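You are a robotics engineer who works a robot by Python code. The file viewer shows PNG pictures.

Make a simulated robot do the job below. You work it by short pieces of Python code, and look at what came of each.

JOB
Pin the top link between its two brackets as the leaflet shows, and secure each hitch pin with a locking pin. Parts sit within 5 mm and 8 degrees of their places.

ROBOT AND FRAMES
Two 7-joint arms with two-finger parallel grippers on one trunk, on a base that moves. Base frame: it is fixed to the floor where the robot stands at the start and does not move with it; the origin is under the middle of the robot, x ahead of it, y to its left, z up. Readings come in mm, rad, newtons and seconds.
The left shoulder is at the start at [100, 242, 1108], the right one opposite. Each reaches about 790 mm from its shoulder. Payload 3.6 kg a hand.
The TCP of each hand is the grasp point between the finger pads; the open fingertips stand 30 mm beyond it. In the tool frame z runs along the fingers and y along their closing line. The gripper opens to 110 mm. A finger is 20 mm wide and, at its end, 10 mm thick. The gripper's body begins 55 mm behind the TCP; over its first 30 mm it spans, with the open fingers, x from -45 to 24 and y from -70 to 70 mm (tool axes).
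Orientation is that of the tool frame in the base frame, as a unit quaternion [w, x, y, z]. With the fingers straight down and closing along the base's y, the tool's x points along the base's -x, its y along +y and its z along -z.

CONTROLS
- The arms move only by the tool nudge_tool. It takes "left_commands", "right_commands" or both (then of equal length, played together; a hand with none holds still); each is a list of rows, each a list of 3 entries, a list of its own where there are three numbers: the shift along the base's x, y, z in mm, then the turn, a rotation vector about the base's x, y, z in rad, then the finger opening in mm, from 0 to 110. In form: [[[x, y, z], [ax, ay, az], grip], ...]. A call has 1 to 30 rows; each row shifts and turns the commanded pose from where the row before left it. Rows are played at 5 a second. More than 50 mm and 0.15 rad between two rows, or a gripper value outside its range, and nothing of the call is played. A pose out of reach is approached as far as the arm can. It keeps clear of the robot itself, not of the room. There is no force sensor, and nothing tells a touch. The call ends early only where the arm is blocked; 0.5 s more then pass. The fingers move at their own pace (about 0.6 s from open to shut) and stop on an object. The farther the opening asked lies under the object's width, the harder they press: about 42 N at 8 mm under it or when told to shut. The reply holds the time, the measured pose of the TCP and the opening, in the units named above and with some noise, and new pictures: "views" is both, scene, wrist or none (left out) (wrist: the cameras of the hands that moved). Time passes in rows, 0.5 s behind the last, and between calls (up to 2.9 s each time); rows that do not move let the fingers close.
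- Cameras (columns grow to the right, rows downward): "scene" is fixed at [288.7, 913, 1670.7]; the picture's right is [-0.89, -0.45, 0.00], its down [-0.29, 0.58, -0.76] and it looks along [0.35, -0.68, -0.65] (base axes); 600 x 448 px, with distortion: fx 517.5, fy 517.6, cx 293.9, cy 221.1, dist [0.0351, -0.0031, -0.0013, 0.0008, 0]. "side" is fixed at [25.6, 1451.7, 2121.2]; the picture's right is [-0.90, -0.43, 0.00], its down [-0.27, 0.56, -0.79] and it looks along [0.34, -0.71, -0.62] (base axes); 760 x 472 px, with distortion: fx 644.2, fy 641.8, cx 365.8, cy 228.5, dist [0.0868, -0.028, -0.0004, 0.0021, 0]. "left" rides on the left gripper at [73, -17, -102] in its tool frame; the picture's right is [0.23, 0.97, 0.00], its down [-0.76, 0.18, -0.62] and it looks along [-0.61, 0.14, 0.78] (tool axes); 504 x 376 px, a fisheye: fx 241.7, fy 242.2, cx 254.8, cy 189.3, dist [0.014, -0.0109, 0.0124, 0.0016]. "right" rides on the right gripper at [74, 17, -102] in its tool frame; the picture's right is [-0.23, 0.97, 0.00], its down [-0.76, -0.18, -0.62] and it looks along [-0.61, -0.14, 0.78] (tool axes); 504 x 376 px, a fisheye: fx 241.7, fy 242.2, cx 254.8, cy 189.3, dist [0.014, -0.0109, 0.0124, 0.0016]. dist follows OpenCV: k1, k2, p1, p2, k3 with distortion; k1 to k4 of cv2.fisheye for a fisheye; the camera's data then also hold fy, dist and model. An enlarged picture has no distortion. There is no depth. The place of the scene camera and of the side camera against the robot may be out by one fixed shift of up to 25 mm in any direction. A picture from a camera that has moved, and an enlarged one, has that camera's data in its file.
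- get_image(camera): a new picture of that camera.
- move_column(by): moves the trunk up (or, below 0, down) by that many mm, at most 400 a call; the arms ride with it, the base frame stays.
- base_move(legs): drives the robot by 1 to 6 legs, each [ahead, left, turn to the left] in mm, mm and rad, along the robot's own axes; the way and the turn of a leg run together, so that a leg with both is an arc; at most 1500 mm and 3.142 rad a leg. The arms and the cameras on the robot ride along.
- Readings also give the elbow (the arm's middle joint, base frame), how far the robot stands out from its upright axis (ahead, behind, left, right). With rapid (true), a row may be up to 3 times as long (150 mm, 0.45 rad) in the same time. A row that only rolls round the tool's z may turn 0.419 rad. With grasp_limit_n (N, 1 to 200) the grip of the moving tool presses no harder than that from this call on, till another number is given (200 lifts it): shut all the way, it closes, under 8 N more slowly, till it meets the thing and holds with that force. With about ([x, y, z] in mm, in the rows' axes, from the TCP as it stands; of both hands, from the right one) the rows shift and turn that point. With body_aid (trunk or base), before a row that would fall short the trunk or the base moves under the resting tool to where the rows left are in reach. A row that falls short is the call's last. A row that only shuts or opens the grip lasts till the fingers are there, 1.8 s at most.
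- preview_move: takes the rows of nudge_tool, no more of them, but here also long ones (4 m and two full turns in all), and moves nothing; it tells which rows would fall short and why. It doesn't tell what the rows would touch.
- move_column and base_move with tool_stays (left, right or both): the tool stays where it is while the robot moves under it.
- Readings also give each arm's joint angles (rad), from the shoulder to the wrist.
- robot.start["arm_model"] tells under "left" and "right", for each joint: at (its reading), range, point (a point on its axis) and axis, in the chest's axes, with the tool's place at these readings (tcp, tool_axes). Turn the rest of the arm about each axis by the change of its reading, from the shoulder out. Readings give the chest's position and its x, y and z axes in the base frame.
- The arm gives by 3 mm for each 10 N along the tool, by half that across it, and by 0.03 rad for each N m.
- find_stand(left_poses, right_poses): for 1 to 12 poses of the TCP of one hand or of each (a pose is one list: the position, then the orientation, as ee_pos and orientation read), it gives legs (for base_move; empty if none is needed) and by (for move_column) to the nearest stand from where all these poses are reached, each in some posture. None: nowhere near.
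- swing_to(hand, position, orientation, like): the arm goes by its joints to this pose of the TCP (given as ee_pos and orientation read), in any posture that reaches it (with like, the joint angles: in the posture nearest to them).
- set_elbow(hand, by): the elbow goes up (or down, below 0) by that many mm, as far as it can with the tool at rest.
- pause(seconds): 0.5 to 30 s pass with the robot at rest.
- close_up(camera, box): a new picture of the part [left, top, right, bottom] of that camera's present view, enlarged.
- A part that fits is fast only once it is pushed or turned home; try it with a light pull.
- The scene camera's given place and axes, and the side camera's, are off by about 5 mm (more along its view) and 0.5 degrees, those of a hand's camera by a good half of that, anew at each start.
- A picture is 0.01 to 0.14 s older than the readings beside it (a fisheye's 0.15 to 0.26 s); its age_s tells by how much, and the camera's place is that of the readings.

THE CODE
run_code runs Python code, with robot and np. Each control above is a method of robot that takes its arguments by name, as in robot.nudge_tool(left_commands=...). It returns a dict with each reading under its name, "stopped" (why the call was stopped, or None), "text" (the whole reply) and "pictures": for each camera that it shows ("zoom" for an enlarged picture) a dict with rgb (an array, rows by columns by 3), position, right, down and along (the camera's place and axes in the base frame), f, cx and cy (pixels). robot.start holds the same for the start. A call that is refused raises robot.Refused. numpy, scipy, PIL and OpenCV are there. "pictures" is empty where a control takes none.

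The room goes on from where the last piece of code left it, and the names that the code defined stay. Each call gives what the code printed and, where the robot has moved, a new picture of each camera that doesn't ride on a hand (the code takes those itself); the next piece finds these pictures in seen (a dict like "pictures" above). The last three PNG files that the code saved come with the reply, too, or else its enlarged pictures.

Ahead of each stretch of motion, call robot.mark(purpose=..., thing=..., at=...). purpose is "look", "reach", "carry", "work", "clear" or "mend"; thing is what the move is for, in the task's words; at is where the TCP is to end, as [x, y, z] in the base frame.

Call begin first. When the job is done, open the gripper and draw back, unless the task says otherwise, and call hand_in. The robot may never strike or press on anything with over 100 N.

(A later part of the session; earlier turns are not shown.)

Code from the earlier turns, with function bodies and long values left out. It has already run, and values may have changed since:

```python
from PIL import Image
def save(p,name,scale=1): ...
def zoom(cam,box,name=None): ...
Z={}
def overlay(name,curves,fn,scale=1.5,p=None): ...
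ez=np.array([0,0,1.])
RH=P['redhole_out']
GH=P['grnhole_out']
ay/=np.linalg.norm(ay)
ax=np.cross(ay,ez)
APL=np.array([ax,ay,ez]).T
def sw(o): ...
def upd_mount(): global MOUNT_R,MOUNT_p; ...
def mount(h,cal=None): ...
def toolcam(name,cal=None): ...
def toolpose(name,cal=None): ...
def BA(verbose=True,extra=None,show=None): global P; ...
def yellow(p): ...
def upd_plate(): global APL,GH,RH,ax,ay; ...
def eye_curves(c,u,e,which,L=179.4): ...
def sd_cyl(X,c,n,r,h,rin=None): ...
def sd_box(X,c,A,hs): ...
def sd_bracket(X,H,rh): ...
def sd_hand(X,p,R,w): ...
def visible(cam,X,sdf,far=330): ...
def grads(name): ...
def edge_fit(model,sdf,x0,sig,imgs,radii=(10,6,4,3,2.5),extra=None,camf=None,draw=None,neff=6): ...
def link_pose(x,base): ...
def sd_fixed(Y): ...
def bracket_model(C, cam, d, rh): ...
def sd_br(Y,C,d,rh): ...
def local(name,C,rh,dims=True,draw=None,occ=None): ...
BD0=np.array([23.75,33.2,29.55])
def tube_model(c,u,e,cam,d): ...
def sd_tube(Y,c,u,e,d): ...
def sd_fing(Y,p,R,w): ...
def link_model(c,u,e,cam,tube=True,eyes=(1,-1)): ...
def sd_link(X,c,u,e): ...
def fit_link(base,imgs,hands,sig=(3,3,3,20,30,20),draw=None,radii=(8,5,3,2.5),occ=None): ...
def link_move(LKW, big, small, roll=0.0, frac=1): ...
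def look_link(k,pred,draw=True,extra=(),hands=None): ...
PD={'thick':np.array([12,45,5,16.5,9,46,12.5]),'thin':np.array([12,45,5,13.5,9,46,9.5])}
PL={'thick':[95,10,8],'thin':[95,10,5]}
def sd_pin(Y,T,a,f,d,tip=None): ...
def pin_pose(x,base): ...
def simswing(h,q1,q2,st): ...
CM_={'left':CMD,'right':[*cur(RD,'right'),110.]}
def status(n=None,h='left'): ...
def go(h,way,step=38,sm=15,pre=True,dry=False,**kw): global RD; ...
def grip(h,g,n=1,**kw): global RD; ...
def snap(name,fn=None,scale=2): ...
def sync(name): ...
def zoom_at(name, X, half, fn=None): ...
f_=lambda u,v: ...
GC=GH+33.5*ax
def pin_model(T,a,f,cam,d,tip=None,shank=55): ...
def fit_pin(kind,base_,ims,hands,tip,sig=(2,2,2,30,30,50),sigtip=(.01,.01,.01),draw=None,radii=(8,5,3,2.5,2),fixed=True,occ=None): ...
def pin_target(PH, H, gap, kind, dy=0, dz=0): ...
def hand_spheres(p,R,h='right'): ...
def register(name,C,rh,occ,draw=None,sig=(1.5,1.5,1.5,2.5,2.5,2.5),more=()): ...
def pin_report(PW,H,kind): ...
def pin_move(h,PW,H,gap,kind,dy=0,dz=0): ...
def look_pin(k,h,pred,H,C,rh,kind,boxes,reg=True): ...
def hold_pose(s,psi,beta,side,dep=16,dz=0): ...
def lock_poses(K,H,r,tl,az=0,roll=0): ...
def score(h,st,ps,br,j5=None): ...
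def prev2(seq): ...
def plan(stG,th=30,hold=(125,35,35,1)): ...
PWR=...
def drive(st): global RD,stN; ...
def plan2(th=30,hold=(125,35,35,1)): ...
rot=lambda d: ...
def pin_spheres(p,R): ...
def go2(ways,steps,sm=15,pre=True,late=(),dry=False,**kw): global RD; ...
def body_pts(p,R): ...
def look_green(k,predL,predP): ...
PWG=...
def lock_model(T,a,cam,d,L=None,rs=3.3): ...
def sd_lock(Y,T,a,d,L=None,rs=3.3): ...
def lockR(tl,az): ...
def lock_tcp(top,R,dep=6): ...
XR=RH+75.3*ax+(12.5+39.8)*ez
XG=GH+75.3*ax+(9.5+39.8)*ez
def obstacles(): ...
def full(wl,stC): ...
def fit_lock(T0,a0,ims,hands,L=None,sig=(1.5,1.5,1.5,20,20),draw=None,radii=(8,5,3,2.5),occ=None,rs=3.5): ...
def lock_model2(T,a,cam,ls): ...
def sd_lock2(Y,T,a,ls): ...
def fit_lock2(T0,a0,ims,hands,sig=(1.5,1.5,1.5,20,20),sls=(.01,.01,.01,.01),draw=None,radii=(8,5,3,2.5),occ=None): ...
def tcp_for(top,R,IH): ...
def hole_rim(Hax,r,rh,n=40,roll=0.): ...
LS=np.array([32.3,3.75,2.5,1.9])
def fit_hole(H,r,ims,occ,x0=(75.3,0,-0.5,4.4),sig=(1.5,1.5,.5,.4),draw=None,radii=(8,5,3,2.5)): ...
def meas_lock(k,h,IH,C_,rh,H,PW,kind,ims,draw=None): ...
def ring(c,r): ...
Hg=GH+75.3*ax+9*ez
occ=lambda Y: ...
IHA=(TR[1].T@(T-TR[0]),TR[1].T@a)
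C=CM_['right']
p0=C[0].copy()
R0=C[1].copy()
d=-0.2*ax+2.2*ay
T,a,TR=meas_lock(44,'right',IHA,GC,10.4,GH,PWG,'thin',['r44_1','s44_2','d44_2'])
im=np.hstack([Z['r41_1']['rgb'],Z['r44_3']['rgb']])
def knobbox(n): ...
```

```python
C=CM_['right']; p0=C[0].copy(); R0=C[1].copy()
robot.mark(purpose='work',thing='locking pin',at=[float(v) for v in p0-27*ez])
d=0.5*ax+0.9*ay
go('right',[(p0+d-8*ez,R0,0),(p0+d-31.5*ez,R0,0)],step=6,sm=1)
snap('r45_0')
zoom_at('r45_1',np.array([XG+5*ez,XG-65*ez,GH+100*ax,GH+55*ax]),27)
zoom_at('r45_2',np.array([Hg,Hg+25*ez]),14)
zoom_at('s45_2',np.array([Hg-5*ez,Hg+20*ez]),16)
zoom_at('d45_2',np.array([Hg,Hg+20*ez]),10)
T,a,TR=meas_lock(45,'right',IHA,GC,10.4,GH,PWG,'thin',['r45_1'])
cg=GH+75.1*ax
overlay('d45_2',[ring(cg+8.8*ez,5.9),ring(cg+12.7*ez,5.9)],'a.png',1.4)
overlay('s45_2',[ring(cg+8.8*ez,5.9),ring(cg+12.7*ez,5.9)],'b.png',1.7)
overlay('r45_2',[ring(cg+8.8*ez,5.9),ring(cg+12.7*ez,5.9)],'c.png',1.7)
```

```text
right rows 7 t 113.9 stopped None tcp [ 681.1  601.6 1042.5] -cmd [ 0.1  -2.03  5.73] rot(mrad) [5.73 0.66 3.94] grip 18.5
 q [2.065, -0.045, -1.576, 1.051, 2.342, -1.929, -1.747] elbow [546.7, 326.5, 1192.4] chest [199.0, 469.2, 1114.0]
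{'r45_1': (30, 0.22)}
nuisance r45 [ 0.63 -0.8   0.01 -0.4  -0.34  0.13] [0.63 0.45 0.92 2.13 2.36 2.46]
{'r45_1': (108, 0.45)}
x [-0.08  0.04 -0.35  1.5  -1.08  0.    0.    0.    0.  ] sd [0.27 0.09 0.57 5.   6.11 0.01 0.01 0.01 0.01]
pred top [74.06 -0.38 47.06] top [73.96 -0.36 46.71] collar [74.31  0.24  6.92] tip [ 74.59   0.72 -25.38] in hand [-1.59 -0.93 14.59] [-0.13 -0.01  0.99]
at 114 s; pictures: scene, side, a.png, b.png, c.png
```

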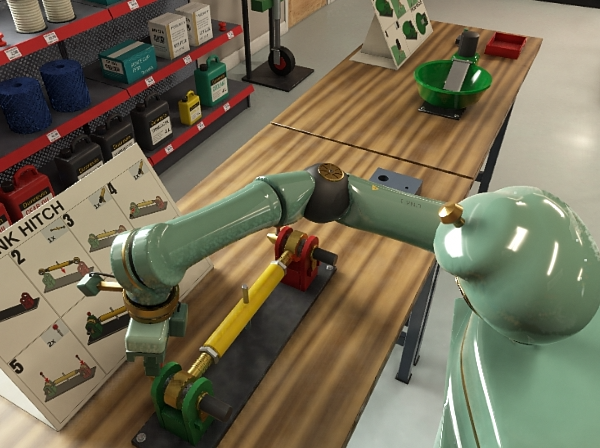

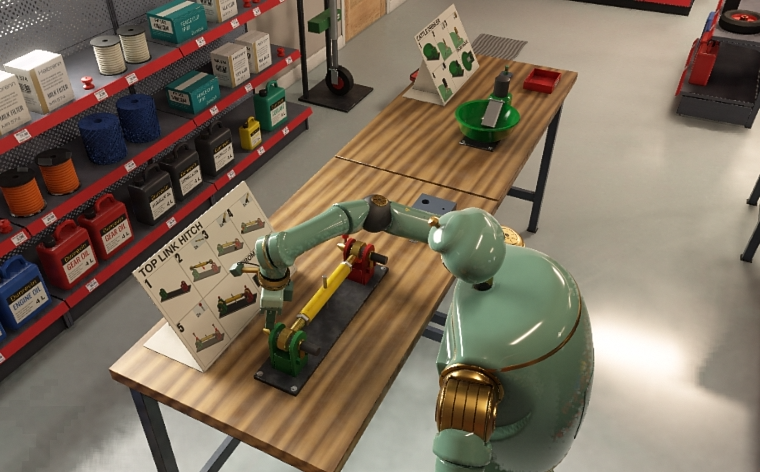

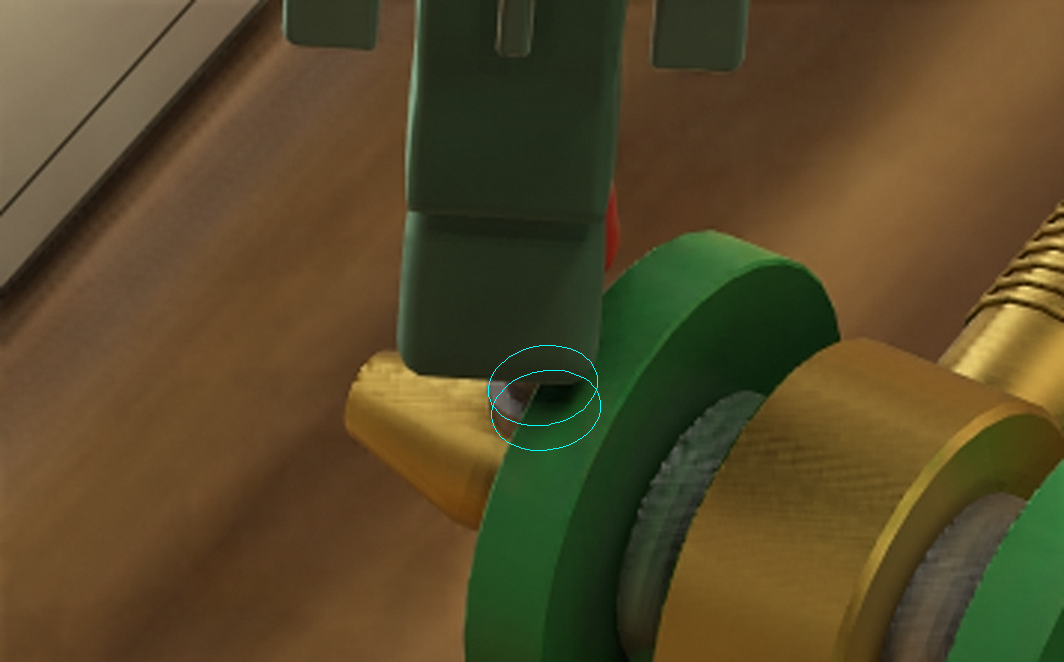

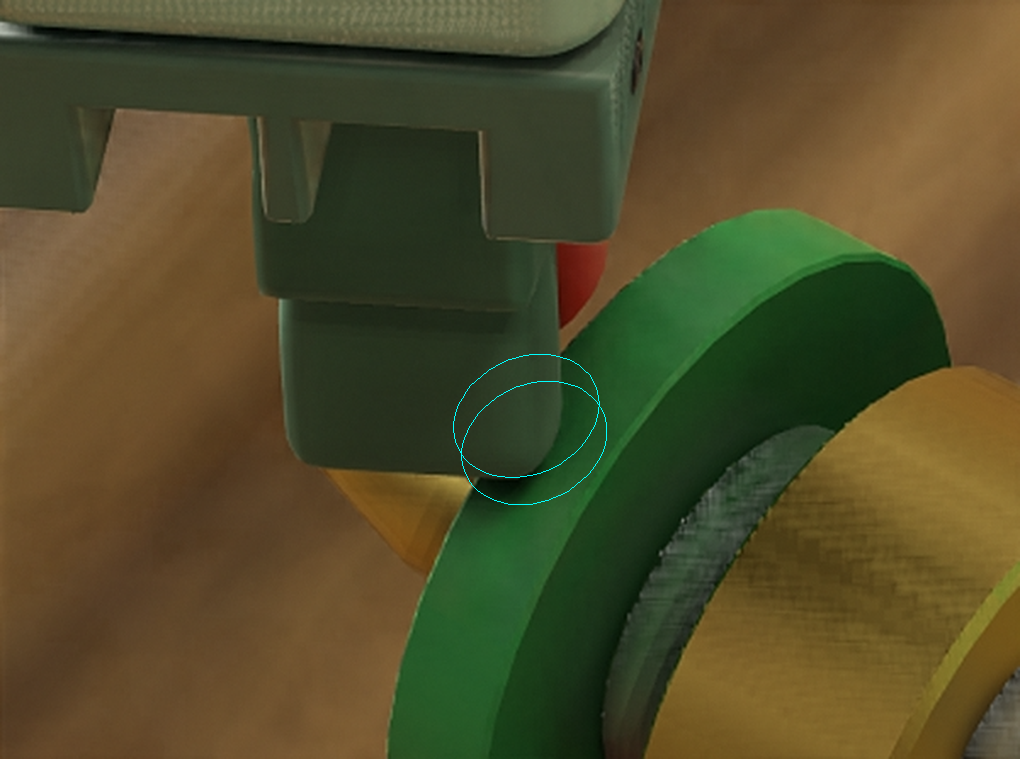

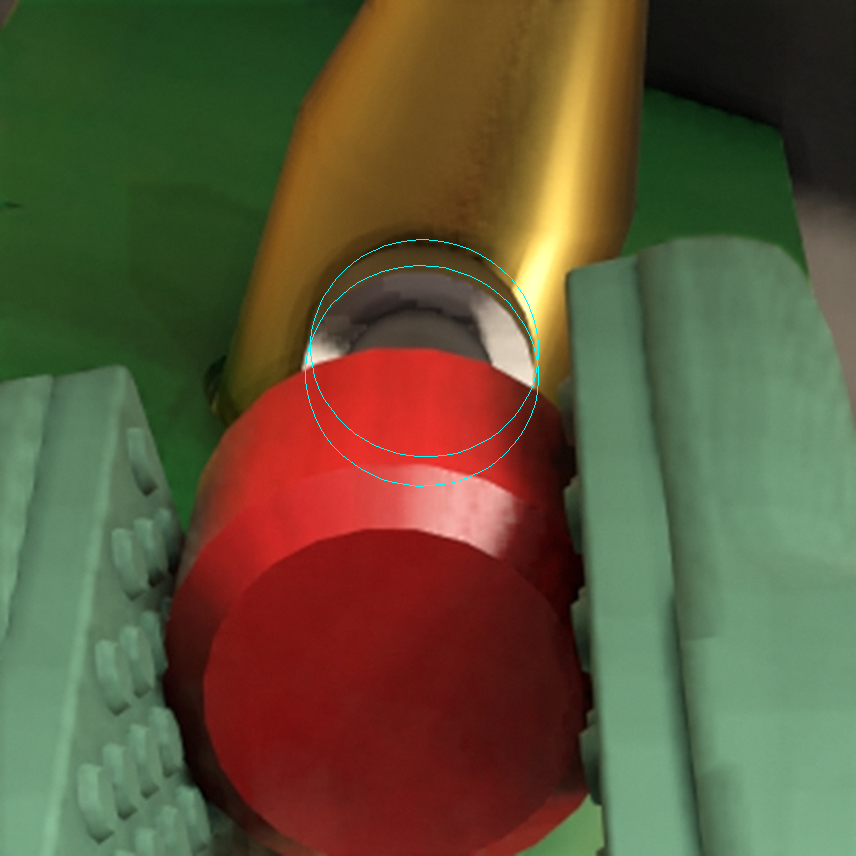

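```python
C=CM_['right']; p0=C[0].copy(); R0=C[1].copy()
go('right',[(p0+8.8*ez,R0,0)],step=5,sm=1)
snap('r46_0')
zoom_at('r46_1',np.array([XG+5*ez,XG-65*ez,GH+100*ax,GH+55*ax]),27)
Z['r46_2']=zoom('right',[205,100,305,200])
zoom_at('d46_2',np.array([Hg,Hg+20*ez]),10)
zoom_at('s46_2',np.array([Hg-5*ez,Hg+20*ez]),16)
T,a,TR=meas_lock(46,'right',IHA,GC,10.4,GH,PWG,'thin',['r46_1'])
Image.fromarray(np.hstack([Z['d45_2']['rgb'][:,150:600],Z['d46_2']['rgb'][:,150:600]])).save('a.png')
Image.fromarray(np.hstack([Z['r45_1']['rgb'],Z['r46_1']['rgb']])).save('b.png')
Image.fromarray(np.hstack([Z['s45_2']['rgb'],Z['s46_2']['rgb']])).save('c.png')
```

```text
right rows 2 t 114.5 stopped None tcp [ 681.3  601.9 1042.6] -cmd [ 0.3  -1.73 -2.97] rot(mrad) [-1.18  3.03  5.53] grip 18.5
 q [2.068, -0.049, -1.576, 1.047, 2.351, -1.939, -1.744] elbow [545.6, 327.2, 1191.8] chest [201.0, 469.5, 1111.1]
{'r46_1': (35, 0.54)}
nuisance r46 [ 0.87 -0.19  0.09  0.58 -0.83  0.05] [0.63 0.46 0.83 2.16 2.35 2.44]
{'r46_1': (116, 0.55)}
x [-0.13  0.03 -0.35 -2.24  1.26  0.    0.    0.    0.  ] sd [0.28 0.09 0.59 4.62 5.08 0.01 0.01 0.01 0.01]
pred top [74.97 -0.23 48.29] top [74.85 -0.19 47.94] collar [74.97  0.1   8.14] tip [ 75.07   0.34 -24.16] in hand [-1.6  -0.96 14.58] [-0.13 -0.    0.99]
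at 115 s; pictures: scene, side, a.png, b.png, c.png
```

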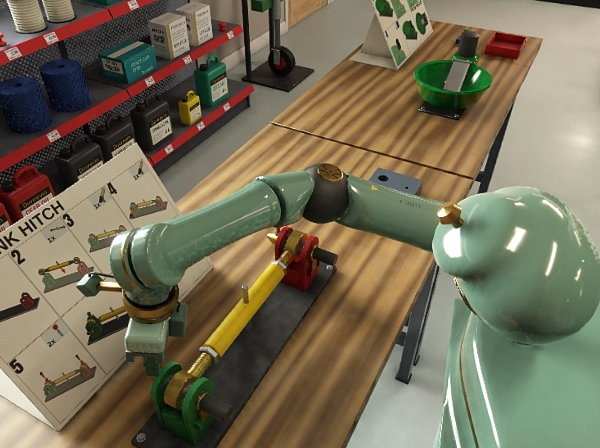

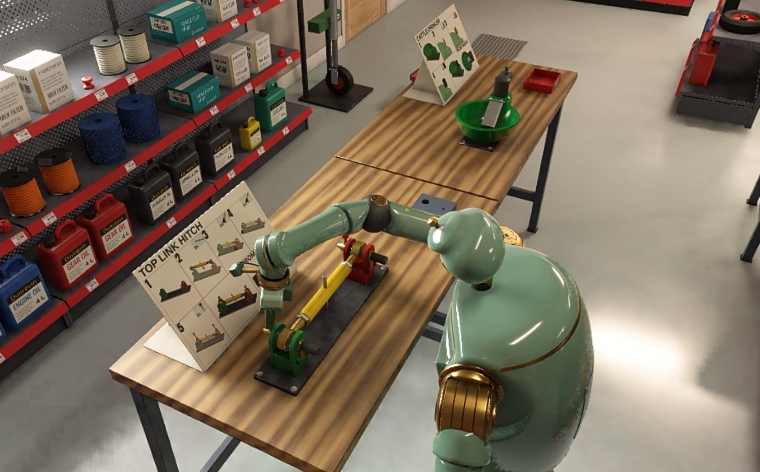

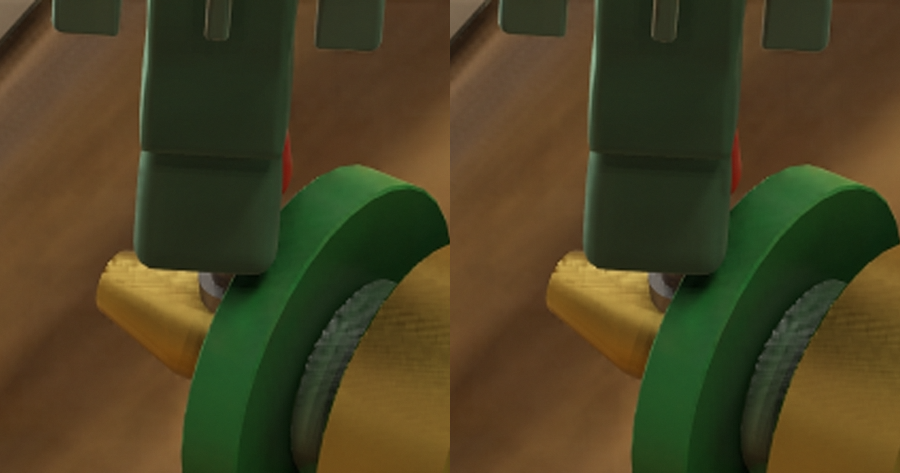

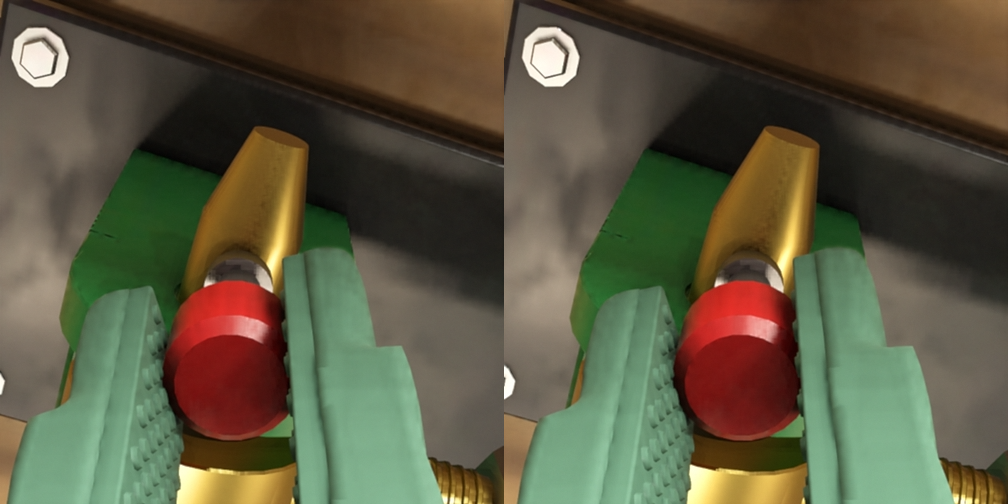

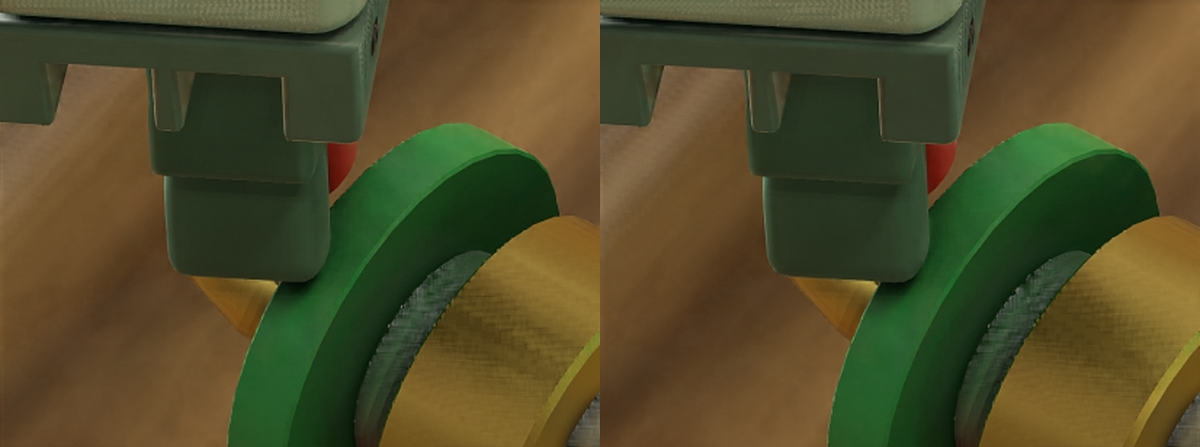

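```python
C=CM_['right']; p0=C[0].copy(); R0=C[1].copy()
pE=np.array([600,500,1140.])
sv=C[2]; C[2]=44.
rows,pp,rr=go('right',[(p0+46*ez,R0,44),(pE,lockR(8,35),60)],step=30,sm=10,dry=True)
for p in pp: print(p)
rows=[[[0,0,0],[0,0,0],44.]]+rows
tx=robot.preview_move(right_commands=rows)['text']; print(tx)
if 'every row' in tx:
    robot.mark(purpose='clear',thing='locking pin',at=[float(v) for v in pE])
    RD=robot.nudge_tool(right_commands=rows); C[:]=[pp[-1],rr[-1],rows[-1][2]]; status(len(rows),'right')
    snap('r47_0','a.png')
    Z['s47_1']=zoom('scene',[125,335,265,448],'b.png'); Z['s47_2']=zoom('scene',[255,205,355,295],'c.png')
else: C[2]=sv
```

```text
8 every row is in reach
[ 681.    603.63 1045.57]
[ 681.    603.62 1059.7 ]
[ 679.23  601.37 1087.56]
[ 664.49  582.51 1101.43]
[ 648.17  561.62 1111.2 ]
[ 631.84  540.73 1120.96]
[ 615.51  519.84 1130.73]
[ 604.9   506.27 1137.07]
[ 600.  500. 1140.]
every row is in reach
right rows 9 t 116.9 stopped None tcp [ 598.6  498.4 1140.3] -cmd [-1.4 -1.6  0.3] rot(mrad) [ 5.18 -2.93 -0.34] grip 60.2
 q [2.328, 0.323, -1.534, 1.595, 2.662, -2.046, -1.559] elbow [529.3, 204.4, 1265.7] chest [200.8, 468.9, 1109.8]
at 117 s; pictures: scene, side, a.png, b.png, c.png
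```

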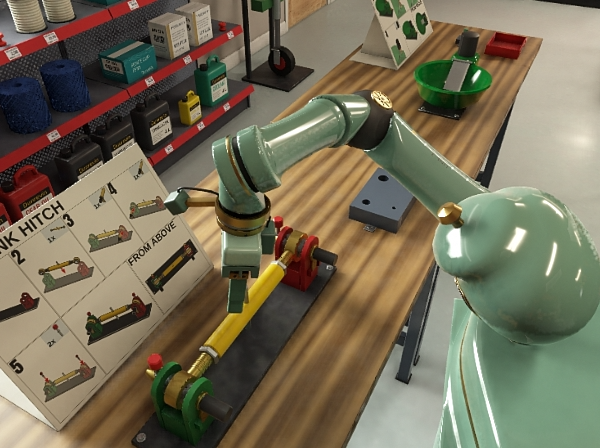

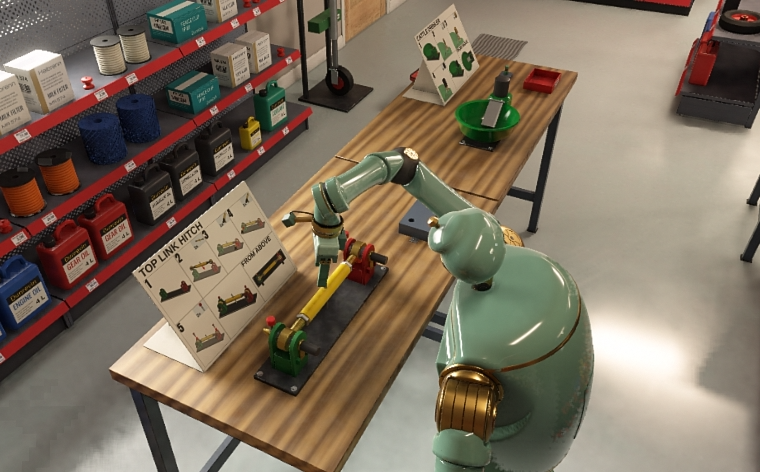

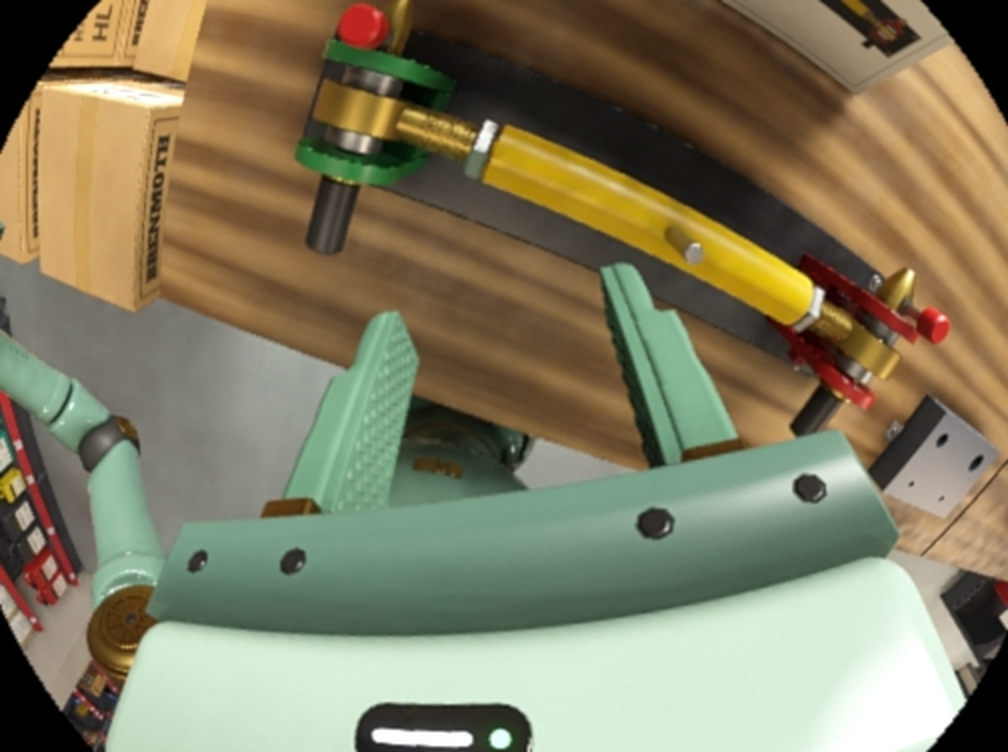

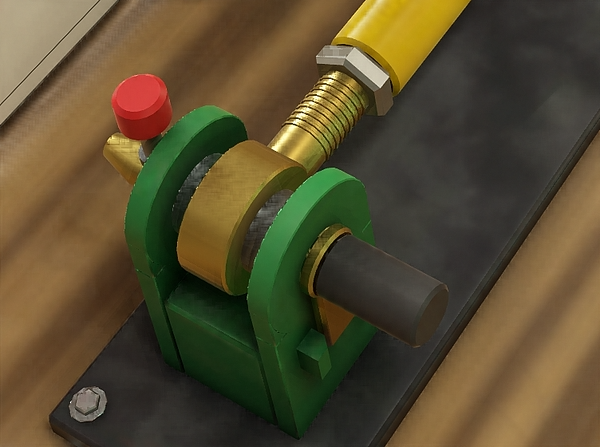

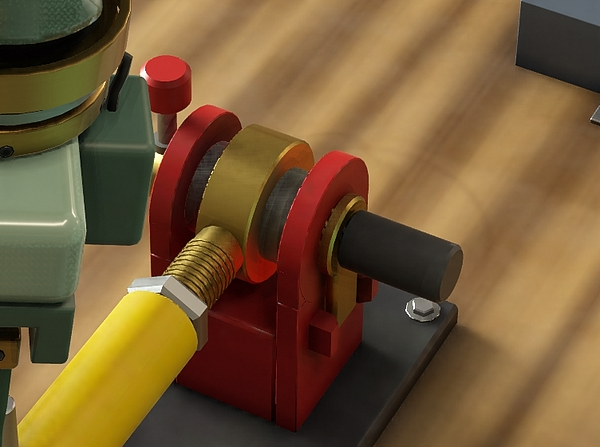

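```python
Z['d47_1']=zoom('side',[250,305,345,385]); Z['d47_2']=zoom('side',[330,222,415,285])
tp=toolpose('r47_0'); TT=(tp[0],tp[1],60.)
PWG2,_=fit_pin('thin',PWG,['s47_1','d47_1'],{'right':TT},PL['thin']); pin_report(PWG2,GH,'thin')
PWR2,_=fit_pin('thick',PWR,['s47_2','d47_2'],{'right':TT},PL['thick']); pin_report(PWR2,RH,'thick')
zoom_at('s47_3',np.array([XG,XG-45*ez]),14); zoom_at('d47_3',np.array([XG,XG-45*ez]),12); Z['r47_1']=zoom('right',[140,0,240,100])
Tg,ag,_=fit_lock2(XG-0.7*ez,-ez,['s47_3','d47_3'],{'right':TT},sig=(.5,.5,2,10,10),occ=lambda Y:sd_pin(Y,*PWG,PD['thin'],PL['thin']),draw={'d47_3':'a.png'})
print('green lock collar',APL.T@(Tg+39.8*ag-GH),ag)
Tr,ar,_=fit_lock2(XR-0.7*ez,-ez,['s39_2'],{},sig=(.5,.5,2,10,10),occ=lambda Y:sd_pin(Y,*PWR,PD['thick'],PL['thick']))
print('red lock collar',APL.T@(Tr+39.8*ar-RH),ar)
snap('l47_0','b.png')
zoom('scene',[0,140,215,430],'c.png')
```

```text
{'s47_1': (277, 0.5), 'd47_1': (267, 0.49)}
x [-0.38  0.29  0.53 10.2   7.04 -3.39  0.   -0.    0.  ] sd [0.26 0.31 0.54 9.95 3.56 2.58 0.01 0.01 0.01]
collar [-1.27  0.71  0.29] tip [97.23  1.12  0.02] flag roll(mrad) 18
{'s47_2': (252, 0.46), 'd47_2': (246, 0.46)}
x [ -0.34   0.36  -0.05   2.73  14.17 -23.09  -0.     0.    -0.  ] sd [ 0.47  0.97  0.97 14.24  3.99  4.6   0.01  0.01  0.01]
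collar [-1.19  0.57 -0.5 ] tip [97.11 -0.36 -1.08] flag roll(mrad) 2
{'s47_3': (151, 0.5), 'd47_3': (159, 0.52)}
x [-0.49  0.29  1.19  5.83 -3.76  0.    0.    0.    0.  ] sd [0.17 0.17 0.29 3.82 4.   0.01 0.01 0.01 0.01]
green lock collar [74.91  0.46  9.99] [ 0.    0.01 -1.  ]
{'s39_2': (174, 0.24)}
x [-0.01 -0.03  0.28  1.09 -1.42  0.    0.    0.    0.  ] sd [0.26 0.43 0.44 7.49 6.7  0.01 0.01 0.01 0.01]
red lock collar [75.33  0.01 12.08] [ 0.  0. -1.]
at 117 s; pictures: a.png, b.png, c.png
```

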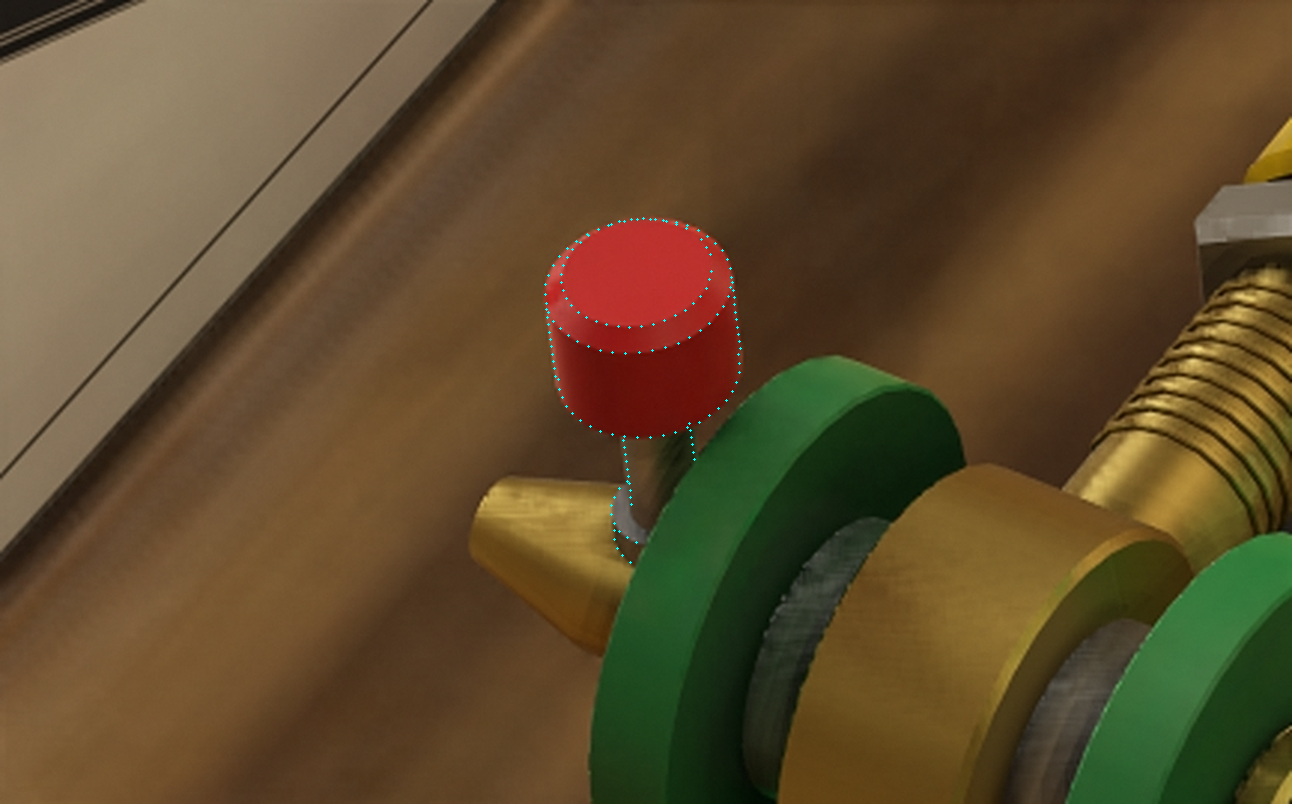

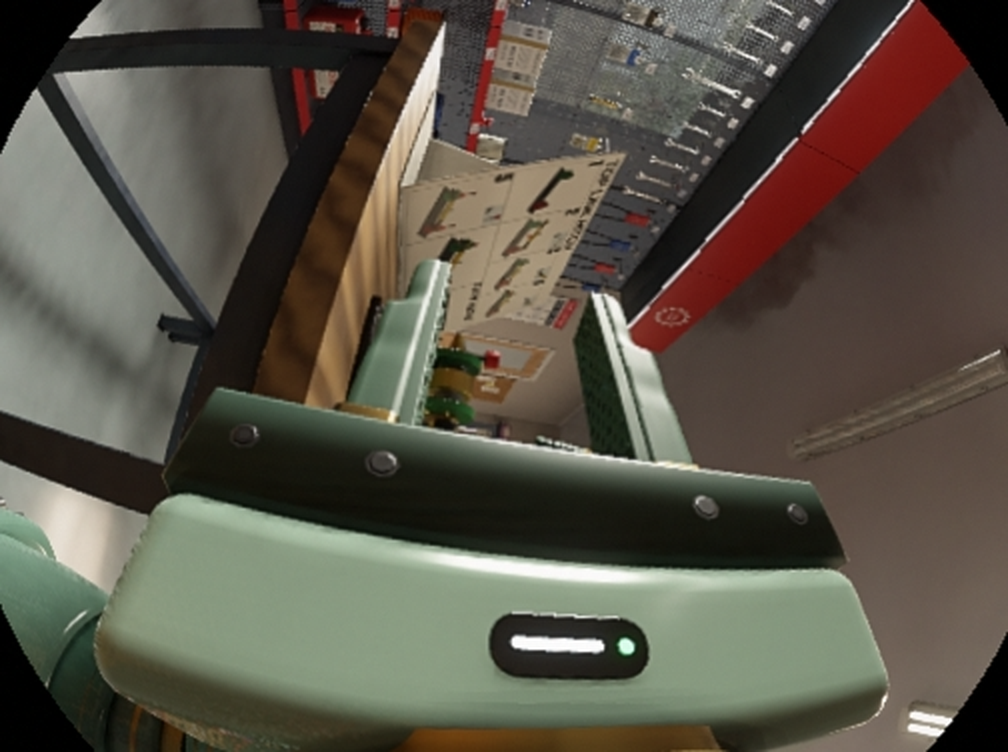

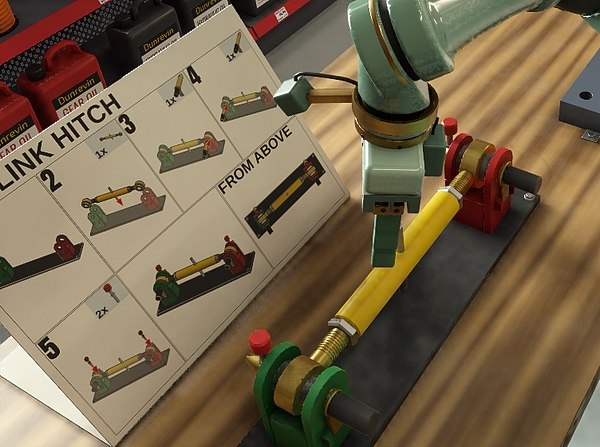

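```python
zoom('left',[205,160,260,215],'a.png')
zoom('right',[385,115,485,215],'b.png')
save(Z['r47_1'],'c.png',1.5)
print(RD['left_grip_width'],RD['right_grip_width'])
```

```text
43.8 60.2
at 117 s; pictures: a.png, b.png, c.png
```

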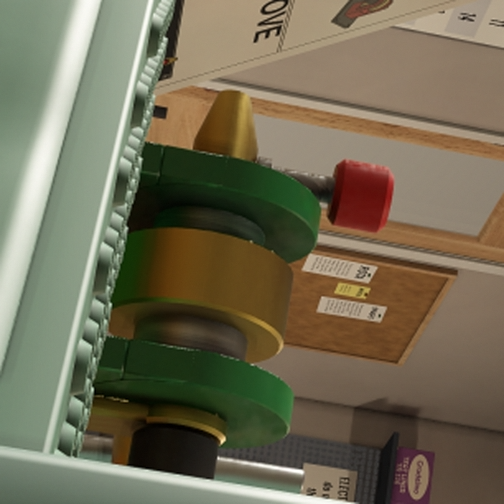

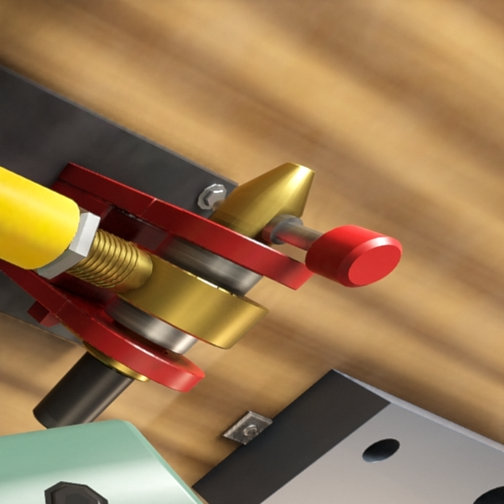

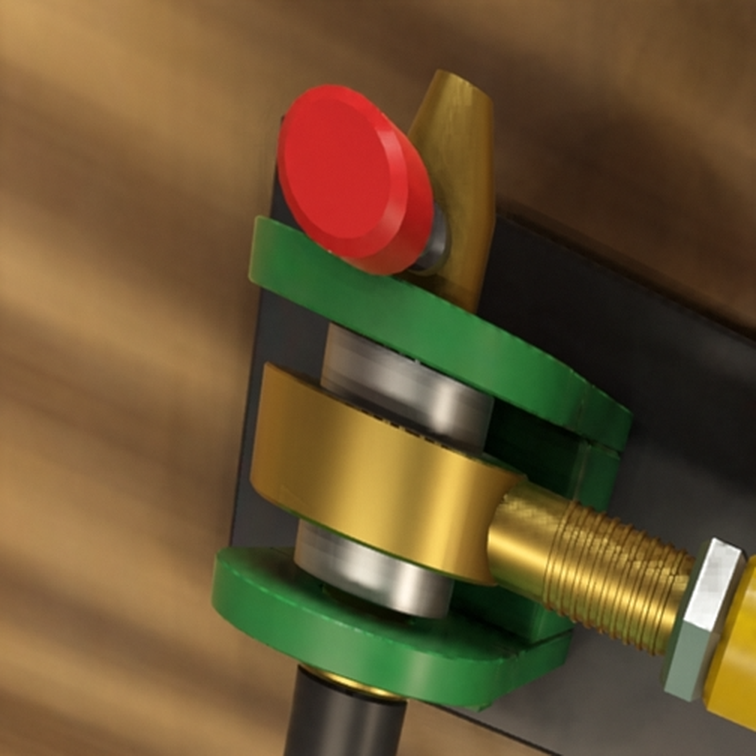

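Request:
hand_in()

```text
Handed in.
```

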